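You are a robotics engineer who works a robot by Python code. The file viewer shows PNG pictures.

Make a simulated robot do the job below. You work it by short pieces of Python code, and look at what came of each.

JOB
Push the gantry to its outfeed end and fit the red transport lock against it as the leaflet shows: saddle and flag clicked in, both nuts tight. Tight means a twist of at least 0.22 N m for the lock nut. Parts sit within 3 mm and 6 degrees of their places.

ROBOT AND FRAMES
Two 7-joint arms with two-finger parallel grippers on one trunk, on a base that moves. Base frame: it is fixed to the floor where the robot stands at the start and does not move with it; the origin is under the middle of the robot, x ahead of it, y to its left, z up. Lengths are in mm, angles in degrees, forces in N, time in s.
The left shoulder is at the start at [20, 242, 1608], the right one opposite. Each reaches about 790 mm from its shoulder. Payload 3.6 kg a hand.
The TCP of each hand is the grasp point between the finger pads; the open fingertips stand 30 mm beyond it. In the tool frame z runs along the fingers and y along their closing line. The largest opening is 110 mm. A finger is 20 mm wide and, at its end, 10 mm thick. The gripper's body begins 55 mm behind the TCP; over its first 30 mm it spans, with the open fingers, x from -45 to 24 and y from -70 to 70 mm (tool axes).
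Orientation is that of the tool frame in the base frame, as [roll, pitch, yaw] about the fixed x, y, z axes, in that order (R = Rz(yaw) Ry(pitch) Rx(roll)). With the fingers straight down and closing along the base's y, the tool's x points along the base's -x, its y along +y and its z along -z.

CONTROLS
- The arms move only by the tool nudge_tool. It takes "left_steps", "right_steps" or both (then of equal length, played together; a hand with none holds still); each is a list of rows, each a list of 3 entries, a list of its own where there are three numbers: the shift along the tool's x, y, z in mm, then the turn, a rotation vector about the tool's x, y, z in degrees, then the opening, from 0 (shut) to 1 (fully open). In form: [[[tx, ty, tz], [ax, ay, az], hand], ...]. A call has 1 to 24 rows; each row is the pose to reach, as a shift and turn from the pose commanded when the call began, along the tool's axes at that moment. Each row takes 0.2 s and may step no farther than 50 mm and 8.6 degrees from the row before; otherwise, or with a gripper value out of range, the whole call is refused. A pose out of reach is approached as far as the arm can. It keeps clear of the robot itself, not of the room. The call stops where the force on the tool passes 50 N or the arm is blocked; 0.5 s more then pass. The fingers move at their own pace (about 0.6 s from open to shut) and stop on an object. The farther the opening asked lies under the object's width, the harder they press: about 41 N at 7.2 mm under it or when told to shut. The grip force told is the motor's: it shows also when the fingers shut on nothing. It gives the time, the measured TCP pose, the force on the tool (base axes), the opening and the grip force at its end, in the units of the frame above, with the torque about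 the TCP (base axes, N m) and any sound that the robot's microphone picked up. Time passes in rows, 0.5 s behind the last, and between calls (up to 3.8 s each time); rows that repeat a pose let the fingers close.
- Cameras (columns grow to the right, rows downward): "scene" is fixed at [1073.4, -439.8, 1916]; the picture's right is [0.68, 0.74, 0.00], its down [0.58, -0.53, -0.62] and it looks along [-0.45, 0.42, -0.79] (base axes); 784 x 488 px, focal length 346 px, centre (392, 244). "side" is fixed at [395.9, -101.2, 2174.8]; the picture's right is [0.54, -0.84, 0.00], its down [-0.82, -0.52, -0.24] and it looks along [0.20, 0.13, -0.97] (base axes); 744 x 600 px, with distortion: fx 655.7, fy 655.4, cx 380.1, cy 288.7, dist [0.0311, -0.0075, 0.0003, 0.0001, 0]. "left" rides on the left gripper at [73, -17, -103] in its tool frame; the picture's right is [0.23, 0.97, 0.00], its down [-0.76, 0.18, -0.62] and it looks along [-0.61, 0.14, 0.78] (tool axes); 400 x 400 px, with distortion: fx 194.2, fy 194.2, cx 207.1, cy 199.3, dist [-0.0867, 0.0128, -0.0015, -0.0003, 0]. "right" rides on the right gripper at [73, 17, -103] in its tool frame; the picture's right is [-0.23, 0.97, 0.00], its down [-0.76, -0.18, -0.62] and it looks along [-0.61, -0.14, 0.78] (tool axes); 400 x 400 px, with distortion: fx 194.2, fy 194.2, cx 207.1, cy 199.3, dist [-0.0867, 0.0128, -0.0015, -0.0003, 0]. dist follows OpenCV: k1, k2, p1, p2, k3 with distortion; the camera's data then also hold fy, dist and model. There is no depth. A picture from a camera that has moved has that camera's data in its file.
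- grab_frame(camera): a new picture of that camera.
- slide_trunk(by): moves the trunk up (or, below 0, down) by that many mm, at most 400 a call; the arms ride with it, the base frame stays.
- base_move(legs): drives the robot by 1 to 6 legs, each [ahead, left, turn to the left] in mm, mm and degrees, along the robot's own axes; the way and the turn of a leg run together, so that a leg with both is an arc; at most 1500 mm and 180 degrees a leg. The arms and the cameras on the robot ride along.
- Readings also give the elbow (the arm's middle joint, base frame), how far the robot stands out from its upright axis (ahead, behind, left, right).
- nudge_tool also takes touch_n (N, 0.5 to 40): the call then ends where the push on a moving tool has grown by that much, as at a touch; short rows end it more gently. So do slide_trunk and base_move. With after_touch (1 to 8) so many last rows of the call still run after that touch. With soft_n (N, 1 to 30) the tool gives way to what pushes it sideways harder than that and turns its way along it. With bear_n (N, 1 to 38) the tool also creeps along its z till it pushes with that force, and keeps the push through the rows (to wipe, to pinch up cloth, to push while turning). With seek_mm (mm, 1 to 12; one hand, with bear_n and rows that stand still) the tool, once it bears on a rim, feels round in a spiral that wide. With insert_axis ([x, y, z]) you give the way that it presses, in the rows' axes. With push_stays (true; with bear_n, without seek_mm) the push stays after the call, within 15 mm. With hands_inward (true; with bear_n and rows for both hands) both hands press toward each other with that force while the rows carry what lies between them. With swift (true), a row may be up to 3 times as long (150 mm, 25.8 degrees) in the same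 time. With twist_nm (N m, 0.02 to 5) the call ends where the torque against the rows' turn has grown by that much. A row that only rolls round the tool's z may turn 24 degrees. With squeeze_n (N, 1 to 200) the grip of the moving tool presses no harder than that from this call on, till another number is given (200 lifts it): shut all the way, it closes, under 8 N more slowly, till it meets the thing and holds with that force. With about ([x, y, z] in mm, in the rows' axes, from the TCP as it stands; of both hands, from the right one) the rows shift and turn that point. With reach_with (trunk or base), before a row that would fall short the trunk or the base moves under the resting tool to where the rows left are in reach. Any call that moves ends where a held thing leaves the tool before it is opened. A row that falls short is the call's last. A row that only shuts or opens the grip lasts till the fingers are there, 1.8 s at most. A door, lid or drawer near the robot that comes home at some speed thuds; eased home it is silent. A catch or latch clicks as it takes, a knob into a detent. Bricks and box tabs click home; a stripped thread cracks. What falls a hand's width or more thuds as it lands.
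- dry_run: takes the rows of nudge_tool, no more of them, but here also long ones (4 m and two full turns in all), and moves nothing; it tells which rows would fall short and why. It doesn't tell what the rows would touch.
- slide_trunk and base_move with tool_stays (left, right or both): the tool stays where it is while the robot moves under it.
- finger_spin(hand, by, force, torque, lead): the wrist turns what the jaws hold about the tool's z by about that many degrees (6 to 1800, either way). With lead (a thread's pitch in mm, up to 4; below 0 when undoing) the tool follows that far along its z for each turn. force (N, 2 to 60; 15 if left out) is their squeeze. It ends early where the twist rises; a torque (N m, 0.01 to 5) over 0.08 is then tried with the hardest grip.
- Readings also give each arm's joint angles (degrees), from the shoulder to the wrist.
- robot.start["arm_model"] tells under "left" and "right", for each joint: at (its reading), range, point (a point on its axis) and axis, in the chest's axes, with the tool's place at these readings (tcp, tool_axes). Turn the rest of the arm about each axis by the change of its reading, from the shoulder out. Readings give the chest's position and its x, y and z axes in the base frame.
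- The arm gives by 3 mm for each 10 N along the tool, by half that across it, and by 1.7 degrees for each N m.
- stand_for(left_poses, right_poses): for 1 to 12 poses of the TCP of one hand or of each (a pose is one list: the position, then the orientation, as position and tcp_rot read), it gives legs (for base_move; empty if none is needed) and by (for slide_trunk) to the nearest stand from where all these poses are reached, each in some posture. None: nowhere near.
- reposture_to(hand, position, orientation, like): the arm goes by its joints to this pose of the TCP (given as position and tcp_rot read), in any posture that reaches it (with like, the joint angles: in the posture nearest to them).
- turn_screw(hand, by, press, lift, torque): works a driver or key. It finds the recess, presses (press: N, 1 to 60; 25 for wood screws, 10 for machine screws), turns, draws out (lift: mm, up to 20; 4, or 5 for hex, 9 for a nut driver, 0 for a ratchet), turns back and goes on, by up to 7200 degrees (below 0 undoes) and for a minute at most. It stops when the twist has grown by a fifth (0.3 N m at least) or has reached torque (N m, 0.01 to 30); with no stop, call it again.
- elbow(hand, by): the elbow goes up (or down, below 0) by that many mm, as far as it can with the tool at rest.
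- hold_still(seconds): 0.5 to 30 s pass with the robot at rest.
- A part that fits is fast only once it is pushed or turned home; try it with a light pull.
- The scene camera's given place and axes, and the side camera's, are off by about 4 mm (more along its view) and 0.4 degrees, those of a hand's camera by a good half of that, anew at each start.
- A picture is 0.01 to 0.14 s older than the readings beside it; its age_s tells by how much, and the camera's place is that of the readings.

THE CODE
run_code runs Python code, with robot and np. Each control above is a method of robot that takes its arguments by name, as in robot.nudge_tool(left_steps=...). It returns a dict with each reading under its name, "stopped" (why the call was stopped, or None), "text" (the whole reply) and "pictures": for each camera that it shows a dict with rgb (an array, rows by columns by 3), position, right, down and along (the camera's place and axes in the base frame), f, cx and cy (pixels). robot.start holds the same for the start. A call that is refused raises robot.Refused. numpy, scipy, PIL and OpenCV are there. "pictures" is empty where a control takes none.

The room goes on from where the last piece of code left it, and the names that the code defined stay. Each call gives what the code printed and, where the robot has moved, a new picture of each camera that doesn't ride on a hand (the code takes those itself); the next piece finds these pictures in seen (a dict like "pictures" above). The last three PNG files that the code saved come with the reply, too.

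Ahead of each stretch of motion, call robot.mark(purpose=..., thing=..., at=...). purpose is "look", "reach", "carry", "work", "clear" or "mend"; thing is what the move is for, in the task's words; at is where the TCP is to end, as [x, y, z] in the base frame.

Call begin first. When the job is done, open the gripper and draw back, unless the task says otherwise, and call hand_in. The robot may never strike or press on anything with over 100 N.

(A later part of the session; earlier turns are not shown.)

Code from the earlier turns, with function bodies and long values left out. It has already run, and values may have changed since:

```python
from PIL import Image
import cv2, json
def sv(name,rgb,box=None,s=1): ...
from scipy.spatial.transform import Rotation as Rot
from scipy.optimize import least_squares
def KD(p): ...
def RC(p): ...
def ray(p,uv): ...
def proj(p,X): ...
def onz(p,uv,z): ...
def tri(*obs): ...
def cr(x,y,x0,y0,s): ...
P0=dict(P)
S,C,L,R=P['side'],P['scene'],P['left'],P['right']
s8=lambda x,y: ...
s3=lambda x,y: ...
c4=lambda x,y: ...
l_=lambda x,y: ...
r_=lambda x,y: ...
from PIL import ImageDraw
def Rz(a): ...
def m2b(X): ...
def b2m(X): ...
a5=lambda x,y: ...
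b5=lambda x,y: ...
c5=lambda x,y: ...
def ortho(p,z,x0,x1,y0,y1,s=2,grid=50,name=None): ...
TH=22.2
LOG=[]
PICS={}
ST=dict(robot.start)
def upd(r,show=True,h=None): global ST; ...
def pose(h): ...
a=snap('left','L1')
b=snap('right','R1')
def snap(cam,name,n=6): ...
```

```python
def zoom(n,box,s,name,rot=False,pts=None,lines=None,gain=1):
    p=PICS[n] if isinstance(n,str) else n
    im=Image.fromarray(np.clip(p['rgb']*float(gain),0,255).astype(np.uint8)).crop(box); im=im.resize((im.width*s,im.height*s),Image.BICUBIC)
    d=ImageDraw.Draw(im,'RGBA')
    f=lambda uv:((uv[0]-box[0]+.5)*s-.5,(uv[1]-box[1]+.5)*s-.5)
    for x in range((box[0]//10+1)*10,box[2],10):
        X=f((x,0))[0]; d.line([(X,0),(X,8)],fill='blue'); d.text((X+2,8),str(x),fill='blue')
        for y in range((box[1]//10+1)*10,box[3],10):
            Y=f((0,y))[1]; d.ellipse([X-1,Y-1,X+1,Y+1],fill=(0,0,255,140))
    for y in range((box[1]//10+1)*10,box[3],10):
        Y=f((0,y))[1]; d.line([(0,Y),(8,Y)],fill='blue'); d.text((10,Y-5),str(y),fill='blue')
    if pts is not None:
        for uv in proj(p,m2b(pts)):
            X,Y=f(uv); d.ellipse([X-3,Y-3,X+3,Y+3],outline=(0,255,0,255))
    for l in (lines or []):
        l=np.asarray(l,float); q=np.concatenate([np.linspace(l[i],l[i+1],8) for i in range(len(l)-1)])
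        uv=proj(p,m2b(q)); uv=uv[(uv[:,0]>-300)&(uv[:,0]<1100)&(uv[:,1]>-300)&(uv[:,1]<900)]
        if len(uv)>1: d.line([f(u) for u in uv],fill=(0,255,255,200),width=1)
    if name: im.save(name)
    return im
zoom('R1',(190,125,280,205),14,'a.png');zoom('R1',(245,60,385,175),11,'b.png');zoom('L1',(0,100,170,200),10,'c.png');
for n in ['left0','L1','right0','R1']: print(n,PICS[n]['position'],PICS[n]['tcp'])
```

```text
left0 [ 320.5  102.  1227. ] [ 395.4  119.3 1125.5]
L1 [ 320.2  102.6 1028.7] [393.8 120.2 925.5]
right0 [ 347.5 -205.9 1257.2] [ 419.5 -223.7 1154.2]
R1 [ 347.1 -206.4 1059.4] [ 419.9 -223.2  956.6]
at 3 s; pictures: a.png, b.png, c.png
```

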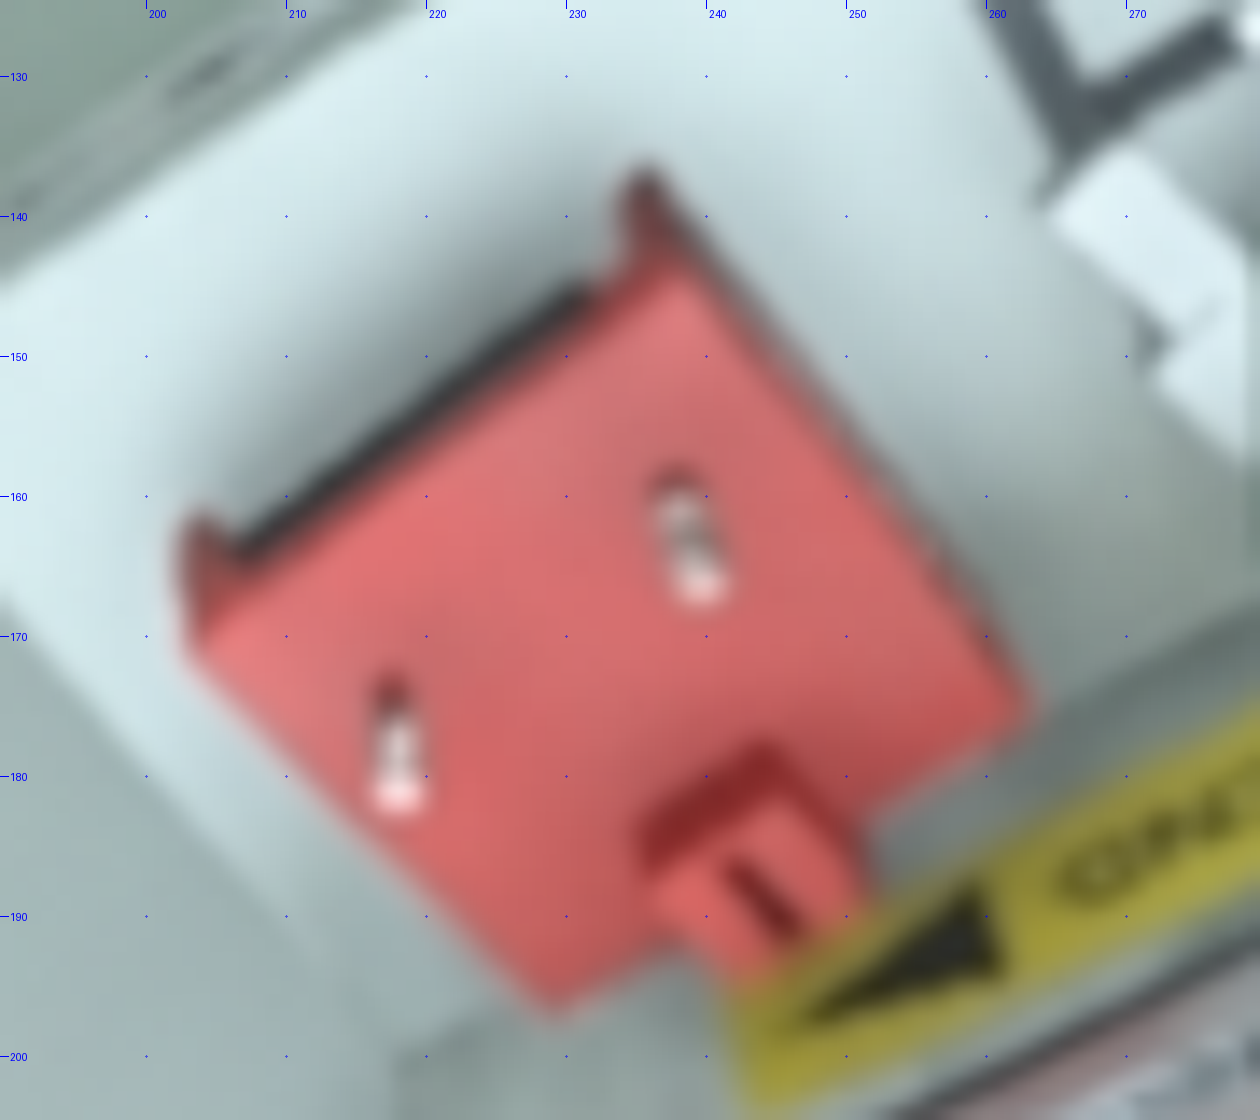

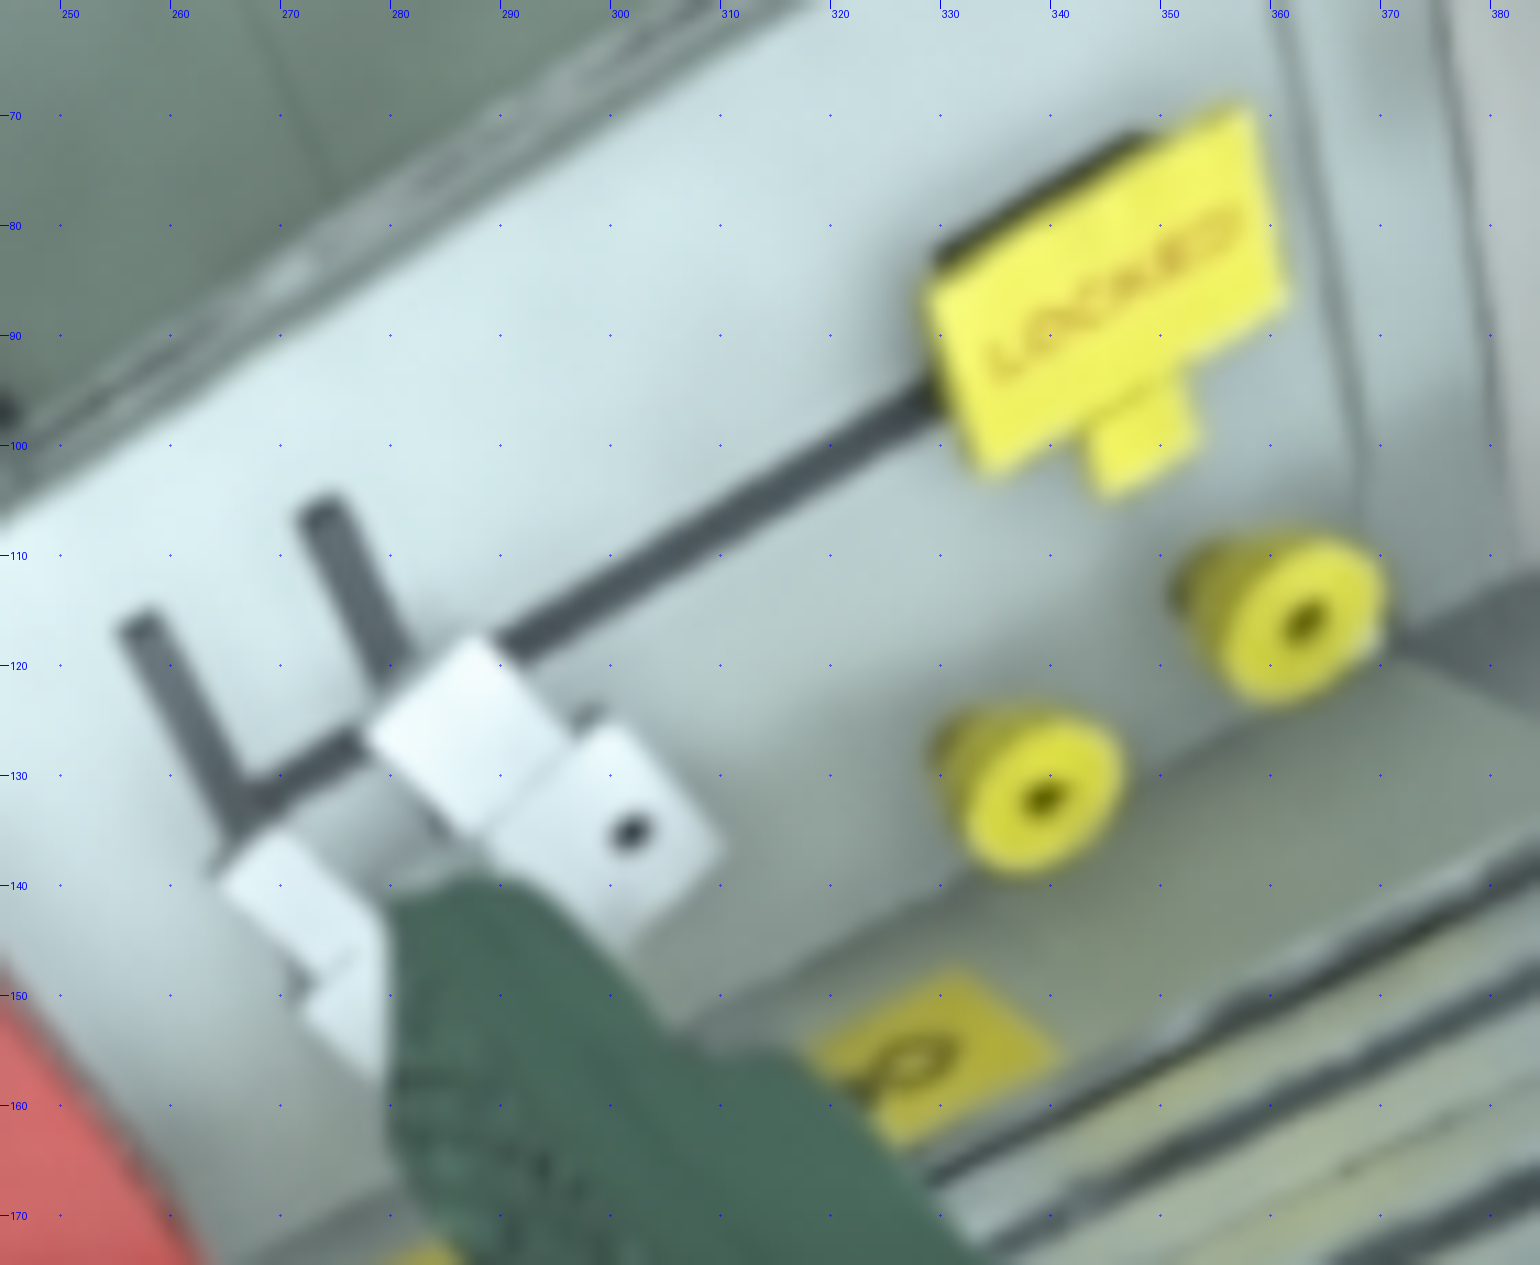

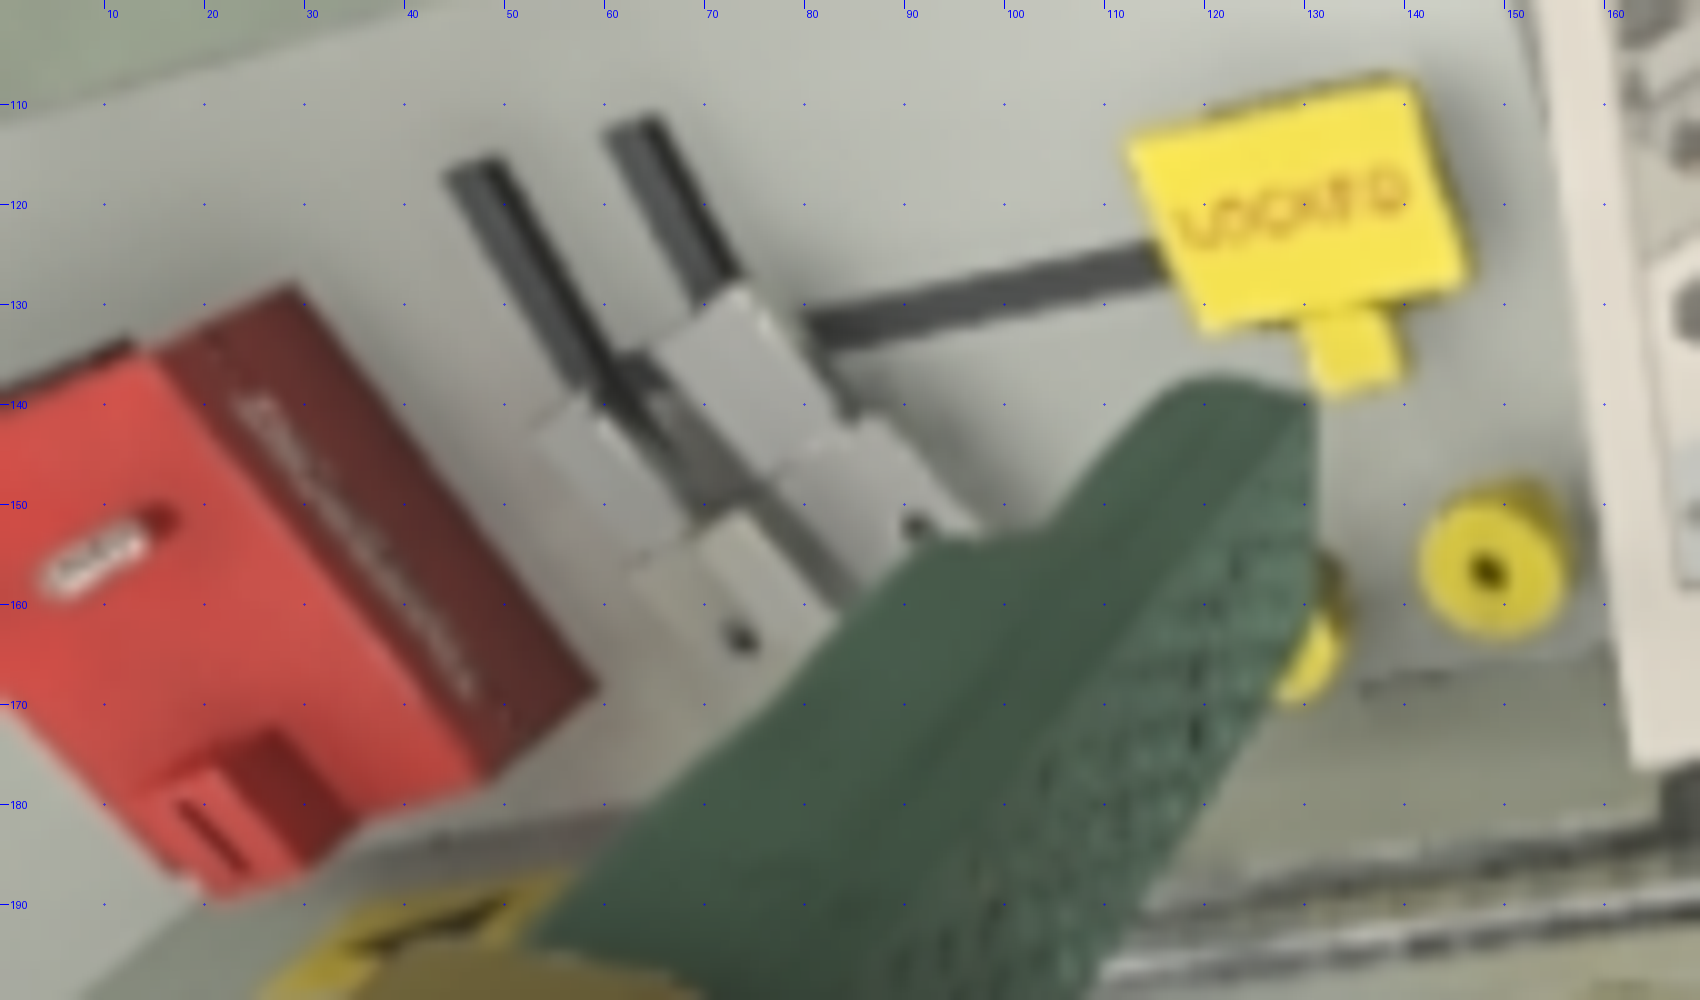

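```python
OBS={}
def add(n,**kw):
    for k,v in kw.items(): OBS.setdefault(k,{})[n]=np.array(v,float)
def addz(n,x0,y0,s,**kw): add(n,**{k:cr(v[0],v[1],x0,y0,s) for k,v in kw.items()})
addz('side0',320,340,8,nut1=(233,302),nut2=(394,313),stud1=(1016,658),stud2=(1198,673),hole1=(588,452),hole2=(762,433),sw1=(228,80),sw2=(1306,274),
  f_fl=(143,587),f_fr=(316,613),f_br=(334,499),f_bl=(160,474),slot=(1115,470),s_fl=(935,747),s_fr=(1250,773),s_br=(1268,450),s_bl=(950,423),
  p1l=(597,633),p1r=(673,624),p2l=(745,614),p2r=(792,610),c_bl=(548,400),c_br=(791,374),c_fl=(561,529),c_fr=(806,503),tang=(259,433))
addz('side0',100,200,3,led=(718,269),led2=(1390,416),endf=(1556,428),endb=(1563,324),leaf_tr=(668,523),leaf_tl=(75,420),leaf_bl=(72,662))
addz('scene0',300,150,4,stud1=(167,662),stud2=(143,703),sw1=(370,450),sw2=(225,697),led=(496,436),led2=(247,928),endf=(183,1053),endb=(274,1102))
addz('left0',0,0,2.5,nut1=(419,304),nut2=(379,317),hole1=(319,298),sw1=(411,401),sw2=(135,445),led=(477,524),leaf_tr=(453,317),leaf_tl=(958,247),leaf_bl=(924,10),tray_fr=(101,243),ph1=(589,518),ft1=(585,443),ft2=(470,459))
addz('right0',0,0,2.5,nut1=(784,236),nut2=(746,265),stud1=(573,322),stud2=(536,351),hole1=(681,272),hole2=(648,307),sw1=(869,308),sw2=(592,460),led=(960,407),tray_fr=(467,309),ft2=(884,360),leaf_tr=(883,211))
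addz('side0',150,30,5,top_fr=(728,505),top_br=(783,262),top_bl=(152,157),top_fl=(85,392),ph1=(710,1224),ft1=(705,1332),ft2=(981,1383))
addz('scene0',330,0,5,top_fr=(595,380),top_br=(725,410),top_bl=(812,274),top_fl=(695,253),leaf_tr=(276,1280))
addz('scene0',240,230,5,tray_fr=(377,540))
addz('R1',190,125,14,stud1=(702,586),stud2=(399,796),slot=(762,898),s_fl=(682,270),s_fr=(190,655),s_br=(552,1026),s_bl=(1040,712),s_fl0=(655,165))
addz('R1',245,60,11,nut1=(1305,623),nut2=(1044,799),hole1=(631,832),f_fl=(1252,102),f_fr=(922,295),f_br=(985,484),f_bl=(1292,303),p1l=(478,632),p1r=(364,736),p2l=(279,829),p2r=(218,884),c_bl=(727,850),c_fl=(614,718),c_fr=(298,1012),tang=(1155,472))
addz('L1',0,100,10,nut1=(1488,571),hole1=(916,528),hole2=(742,637),stud1=(62,580),slot=(213,838),s_fl=(143,354),s_bl=(483,783),s_fl0=(295,282),f_fl=(1411,80),f_fr=(1122,142),f_br=(1205,336),f_bl=(1470,283),p1l=(740,282),p1r=(645,345),p2l=(585,395),p2r=(528,435),tang=(1365,390))
add('R1',tray_fr=(399-884/4+.4,259-421/4+.4)); add('L1',leaf_tr=(399-945/4+.4,259-333/4+.4))
CAMS=['scene','side','left','right']; CORR={c:np.zeros(6) for c in CAMS}
def cam(n,corr=None):
    p=PICS[n] if isinstance(n,str) else n
    c=(corr or CORR)[p['cam']]; R0=RC(p); R1=R0@Rot.from_rotvec(c[3:],degrees=True).as_matrix()
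    q=dict(p); q['position']=p['position']+R0@c[:3]; q['right'],q['down'],q['along']=R1.T; return q
PT={}
def BA(show=True,extra=None):
    names=[k for k in OBS if len(OBS[k])>1]
    X0=np.array([tri(*[(cam(n),uv) for n,uv in OBS[k].items()])[0] for k in names])
    pics=sorted({n for k in names for n in OBS[k]})
    idx={n:[i for i,k in enumerate(names) if n in OBS[k]] for n in pics}
    uv={n:np.array([OBS[names[i]][n] for i in idx[n]]) for n in pics}
    sig={'scene':[3,3,5,.3,.3,.3],'side':[3,3,5,.3,.3,.3],'left':[1.5,1.5,2.5,.18,.18,.18],'right':[1.5,1.5,2.5,.18,.18,.18]}
    def f(x):
        corr={c:x[6*i:6*i+6] for i,c in enumerate(CAMS)}; X=x[24:].reshape(-1,3)
        r=[corr[c]/sig[c] for c in CAMS]
        for n in pics: r.append(((proj(cam(n,corr),X[idx[n]])-uv[n])/.35).ravel())
        if extra: r.append(extra(corr,dict(zip(names,X))))
        return np.concatenate(r)
    s=least_squares(f,np.concatenate([CORR[c] for c in CAMS]+[X0.ravel()]),loss='soft_l1')
    for i,c in enumerate(CAMS): CORR[c]=s.x[6*i:6*i+6]; print(c,CORR[c])
    for k,X in zip(names,s.x[24:].reshape(-1,3)):
        PT[k]=b2m(X)
        if show is True or (show and k in show): print(k,PT[k].round(1),{n:round(float(np.linalg.norm(proj(cam(n),X)-u)),1) for n,u in OBS[k].items()})
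BA()
```

```text
scene [-0.52  1.21  5.27 -0.04 -0.09  0.11]
side [ 0.29  3.54  7.58 -0.06  0.03  0.24]
left [ 0.7   0.41  0.33 -0.24  0.08 -0.05]
right [-0.23  0.77 -1.46 -0.    0.23  0.07]
nut1 [ 468.1 -148.1  726.1] {'side0': 0.4, 'left0': 0.4, 'right0': 0.3, 'R1': 0.2, 'L1': 0.2}
nut2 [ 473.5 -192.2  726.6] {'side0': 0.2, 'left0': 0.3, 'right0': 0.2, 'R1': 0.1}
stud1 [ 411.2 -370.7  761.4] {'side0': 0.6, 'scene0': 0.9, 'right0': 0.2, 'R1': 0.2, 'L1': 0.1}
stud2 [ 414.8 -418.1  763.5] {'side0': 0.4, 'scene0': 0.2, 'right0': 0.2, 'R1': 0.1}
hole1 [ 445.9 -251.   716.8] {'side0': 0.4, 'left0': 0.2, 'right0': 0.3, 'R1': 0.2, 'L1': 0.1}
hole2 [ 460.4 -297.2  715.6] {'side0': 0.2, 'right0': 0.3, 'L1': 0.1}
sw1 [ 510.2 -145.1  856.3] {'side0': 0.2, 'scene0': 0.6, 'left0': 0.1, 'right0': 0.3}
sw2 [ 508.2 -417.8  858. ] {'side0': 0.7, 'scene0': 0.3, 'left0': 0.2, 'right0': 0.3}
f_fl [ 390.6 -136.4  718. ] {'side0': 0.8, 'R1': 0.4, 'L1': 0.3}
f_fr [ 391.1 -185.   716.4] {'side0': 0.2, 'R1': 0.1, 'L1': 0.0}
f_br [ 422.6 -184.3  717.4] {'side0': 0.2, 'R1': 0.1, 'L1': 0.1}
f_bl [ 421.4 -136.9  719.2] {'side0': 0.5, 'R1': 0.1, 'L1': 0.1}
slot [ 463.1 -389.2  755.8] {'side0': 0.2, 'R1': 0.4, 'L1': 0.2}
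s_fl [ 385.1 -354.7  736.2] {'side0': 0.1, 'R1': 0.0, 'L1': 0.1}
s_fr [ 393.1 -437.1  739.1] {'side0': 0.2, 'R1': 0.2}
s_br [ 477.8 -430.6  737.7] {'side0': 0.1, 'R1': 0.1}
s_bl [ 469.5 -345.5  738.9] {'side0': 0.1, 'R1': 0.3, 'L1': 0.2}
p1l [ 399.9 -260.4  715.5] {'side0': 0.5, 'R1': 0.4, 'L1': 0.2}
p1r [ 405.6 -281.9  716.5] {'side0': 0.3, 'R1': 0.2, 'L1': 0.2}
p2l [ 412.2 -300.1  714.8] {'side0': 0.3, 'R1': 0.2, 'L1': 0.1}
p2r [ 415.1 -312.8  716.6] {'side0': 0.2, 'R1': 0.3, 'L1': 0.7}
c_bl [ 458.9 -237.5  715.5] {'side0': 0.0, 'R1': 0.0}
c_fl [ 425.  -246.9  717.8] {'side0': 0.0, 'R1': 0.0}
c_fr [ 443.6 -311.4  717.2] {'side0': 0.0, 'R1': 0.0}
tang [ 435.8 -160.7  718.1] {'side0': 0.3, 'R1': 0.2, 'L1': 0.1}
led [ 619.6 -108.4  899. ] {'side0': 0.3, 'scene0': 0.4, 'left0': 0.3, 'right0': 0.2}
led2 [ 609.9 -569.   851.3] {'side0': 0.1, 'scene0': 0.2}
endf [ 614.8 -668.4  882.5] {'side0': 0.2, 'scene0': 0.3}
endb [ 685.6 -667.8  880.4] {'side0': 0.1, 'scene0': 0.1}
leaf_tr [ 456.9 -100.1  818.9] {'side0': 0.2, 'left0': 0.6, 'right0': 0.4, 'scene0': 0.7, 'L1': 0.6}
leaf_tl [455.5 314.2 824. ] {'side0': 0.1, 'left0': 0.1}
leaf_bl [295.3 316.2 709.7] {'side0': 0.1, 'left0': 0.1}
tray_fr [ 350.3 -468.1  698.5] {'left0': 0.3, 'right0': 0.3, 'scene0': 0.4, 'R1': 0.3}
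ph1 [636.3  -7.1 889.2] {'left0': 0.0, 'side0': 0.0}
ft1 [609.8   0.8 803.5] {'left0': 0.1, 'side0': 0.1}
ft2 [ 608.4 -119.7  805.1] {'left0': 0.3, 'right0': 0.2, 'side0': 0.2}
top_fr [ 623.7 -103.2 1556.3] {'side0': 0.0, 'scene0': 0.0}
top_br [ 680.2 -103.  1555.4] {'side0': 0.0, 'scene0': 0.0}
top_bl [ 680.    30.9 1556.6] {'side0': 0.1, 'scene0': 0.2}
top_fl [ 625.3   31.4 1556. ] {'side0': 0.0, 'scene0': 0.1}
s_fl0 [ 385.4 -353.8  701.4] {'R1': 0.1, 'L1': 0.1}
at 3 s; pictures: none, as the robot has not moved
```

```python
def onx(p,uv,x):
    o,d=ray(p,uv); o=b2m(o); d=b2m(d); return o+d*(x-o[0])/d[0]
def ony(p,uv,y):
    o,d=ray(p,uv); o=b2m(o); d=b2m(d); return o+d*(y-o[1])/d[1]
def onzm(p,uv,z): return b2m(onz(p,uv,z))
ln=lambda x,z,y0=-700,y1=150:np.array([[x,y,z] for y in np.linspace(y0,y1,12)])
LN=[ln(498,847),ln(528,847),ln(500,700,-468,-125),ln(350,700,-468,-125)]
zoom(cam('S1'),(300,300,540,460),7,'a.png',lines=LN);zoom(cam('R1'),(170,60,400,260),6,'b.png',lines=LN);zoom(cam('L1'),(0,80,400,260),4,'c.png',lines=LN);
```

```text
at 3 s; pictures: a.png, b.png, c.png
```

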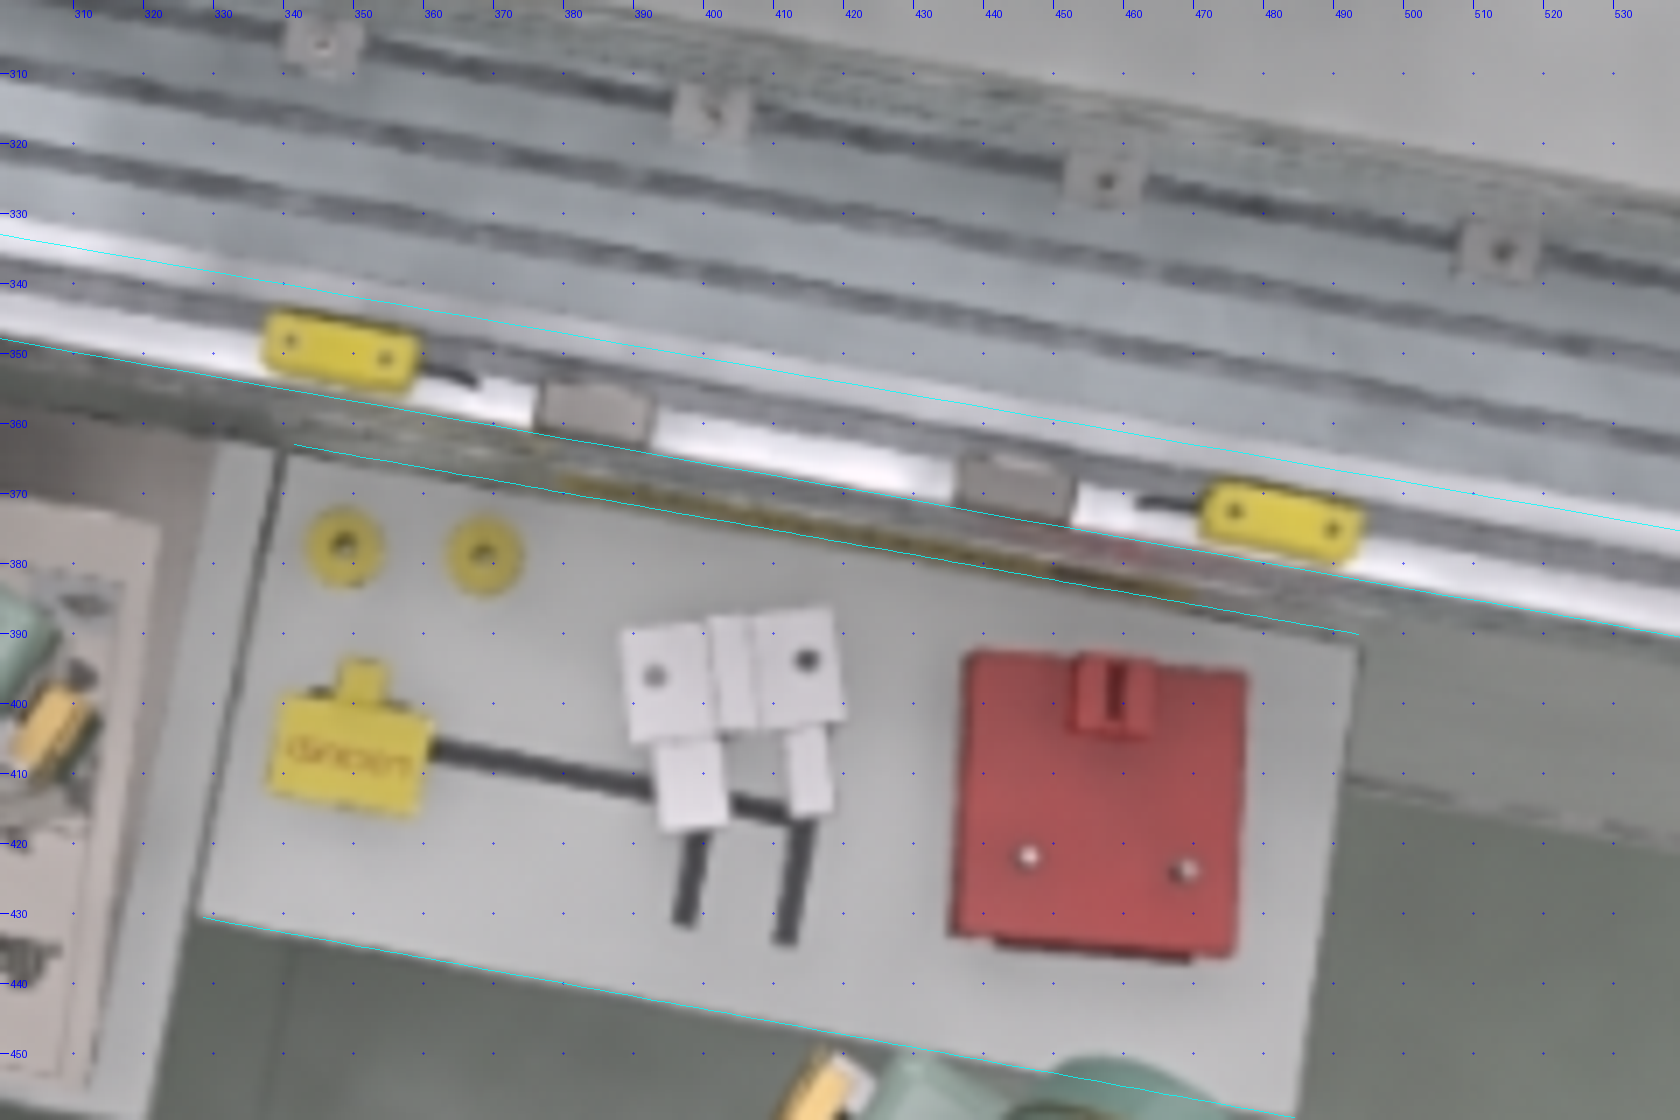

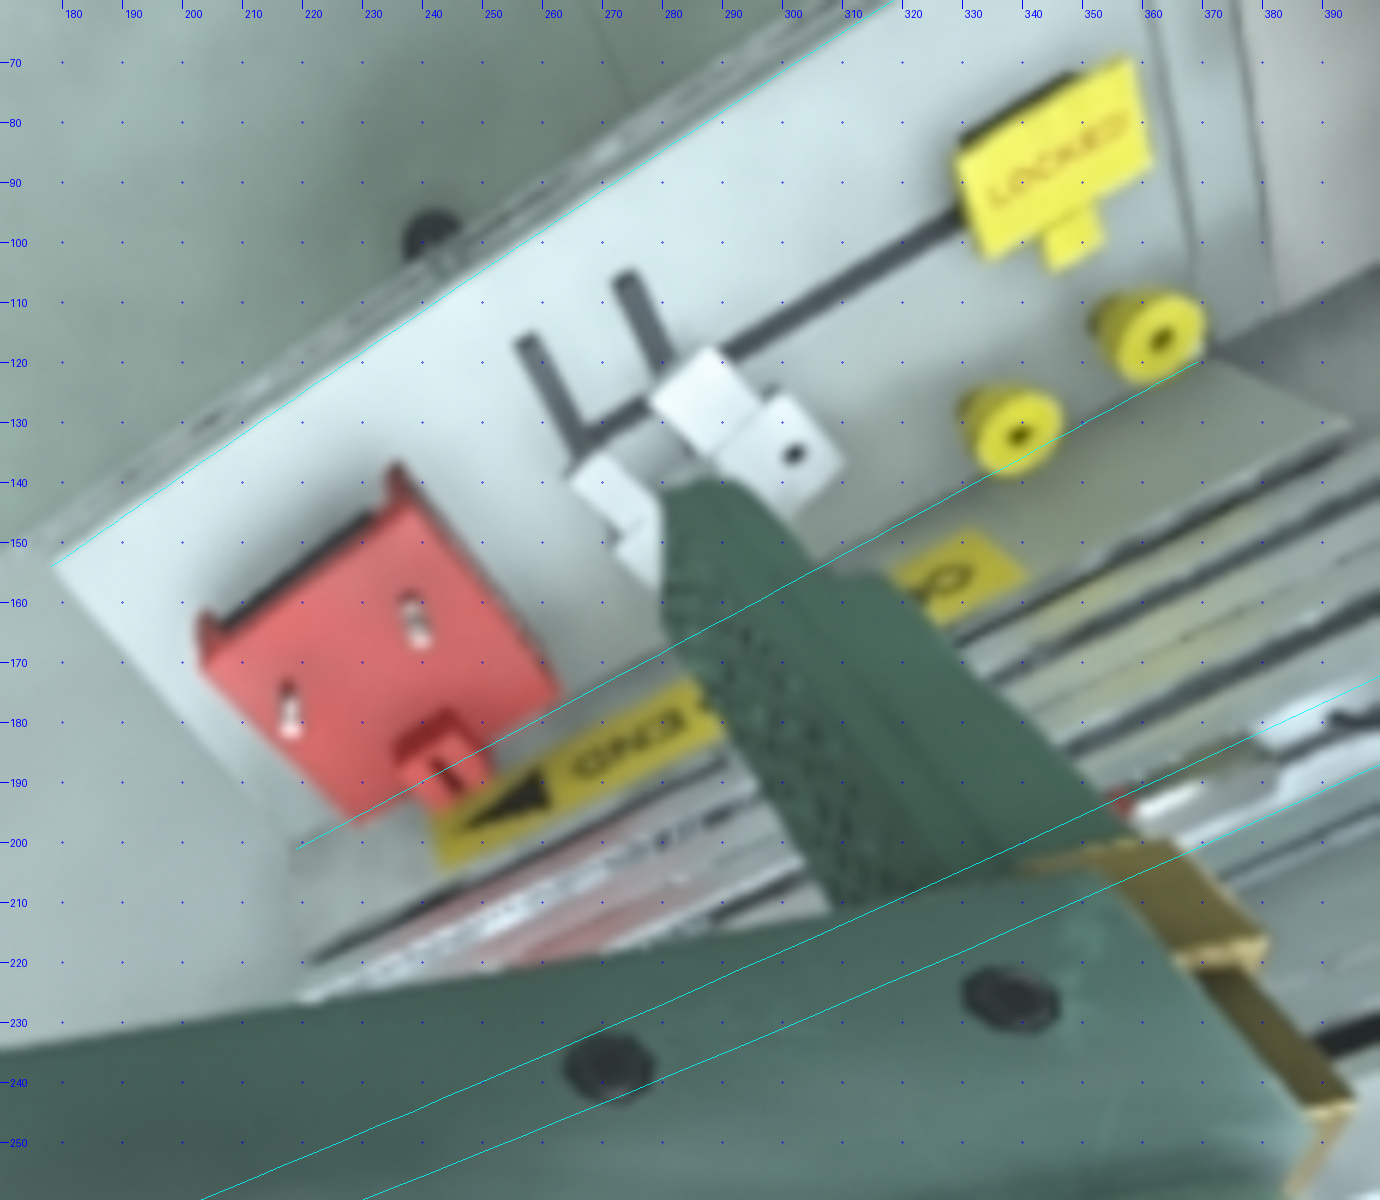

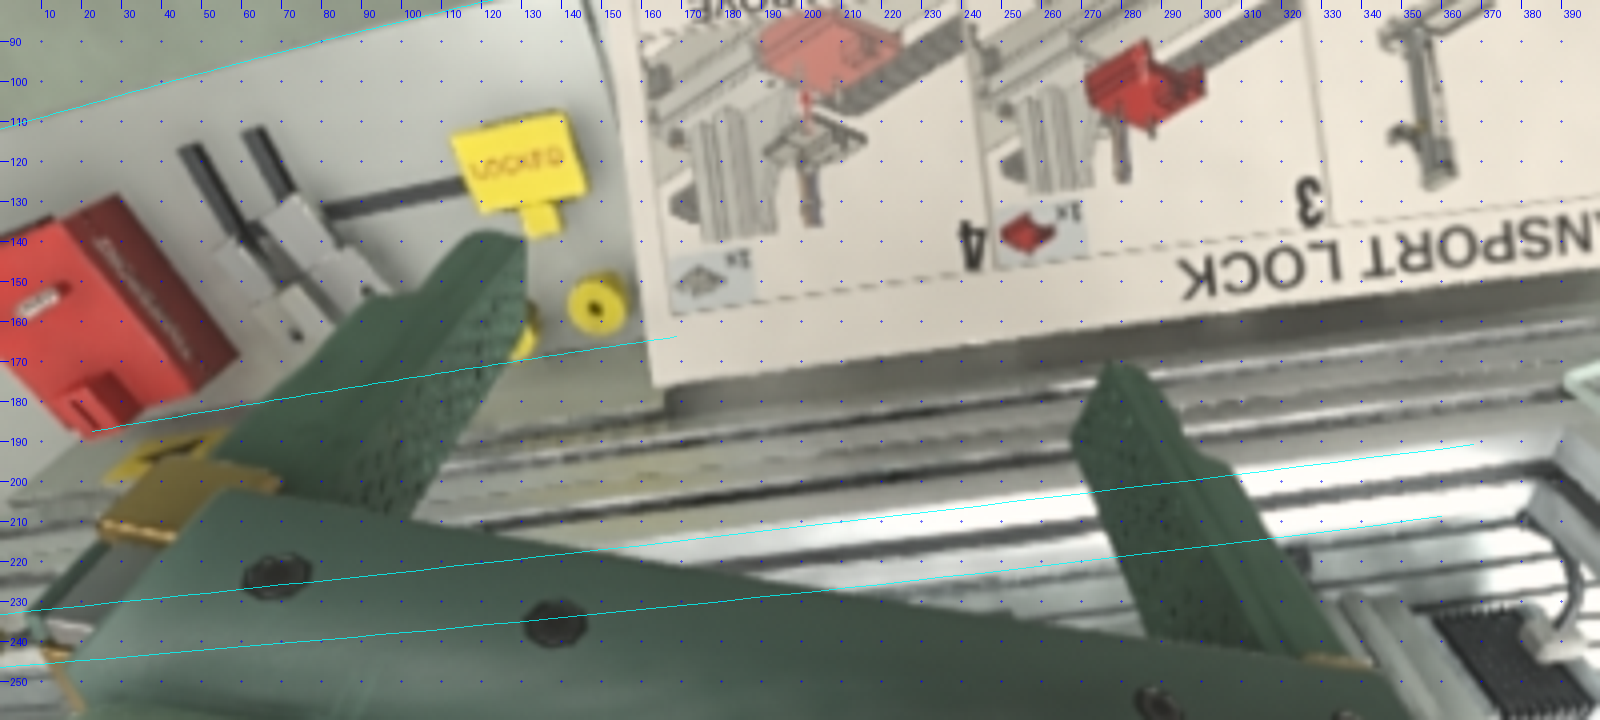

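```python
def boxl(lo,hi,Rm=np.eye(3),t=np.zeros(3)):
    c=lambda i,j,k:Rm@np.array([(lo,hi)[i][0],(lo,hi)[j][1],(lo,hi)[k][2]],float)+t
    return [[c(0,0,0),c(1,0,0),c(1,1,0),c(0,1,0),c(0,0,0)],[c(0,0,1),c(1,0,1),c(1,1,1),c(0,1,1),c(0,0,1)]]+[[c(i,j,0),c(i,j,1)] for i in(0,1) for j in(0,1)]
def circ(c,r,Rm=np.eye(3),t=np.zeros(3)):
    return [[Rm@(np.array(c)+r*np.array([np.cos(a),np.sin(a),0]))+t for a in np.linspace(0,2*np.pi,25)]]
def handl(n):
    p=PICS[n]; Rm=Rz(-TH)@p['R']; t=b2m(p['tcp'])
    L=boxl([-45,-70,-85],[24,70,-55],Rm,t)+boxl([-10,55,-55],[10,65,30],Rm,t)+boxl([-10,-65,-55],[10,-55,30],Rm,t)
    L+=circ([0,0,-135],40,Rm,t)+circ([0,0,-190],45,Rm,t)
    L+=boxl([-12,-12,-24],[12,12,0],Rz(-TH)@RC(p),b2m(p['position']))
    return L
HL=handl('left0')+handl('right0')
def hcat(ims,name):
    W=sum(i.width for i in ims);H=max(i.height for i in ims);o=Image.new('RGB',(W,H));x=0
    for i in ims:o.paste(i,(x,0));x+=i.width
    o.save(name)
hcat([zoom(cam('side0'),(195,315,315,445),7,None,lines=HL),zoom(cam('side0'),(400,435,525,560),7,None,lines=HL)],'a.png')
hcat([zoom(cam('scene0'),(335,105,410,210),10,None,lines=HL),zoom(cam('scene0'),(235,155,315,265),10,None,lines=HL)],'b.png')
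hcat([zoom(cam('scene0'),(335,105,410,210),10,None),zoom(cam('scene0'),(235,155,315,265),10,None)],'c.png')
```

```text
at 3 s; pictures: a.png, b.png, c.png
```

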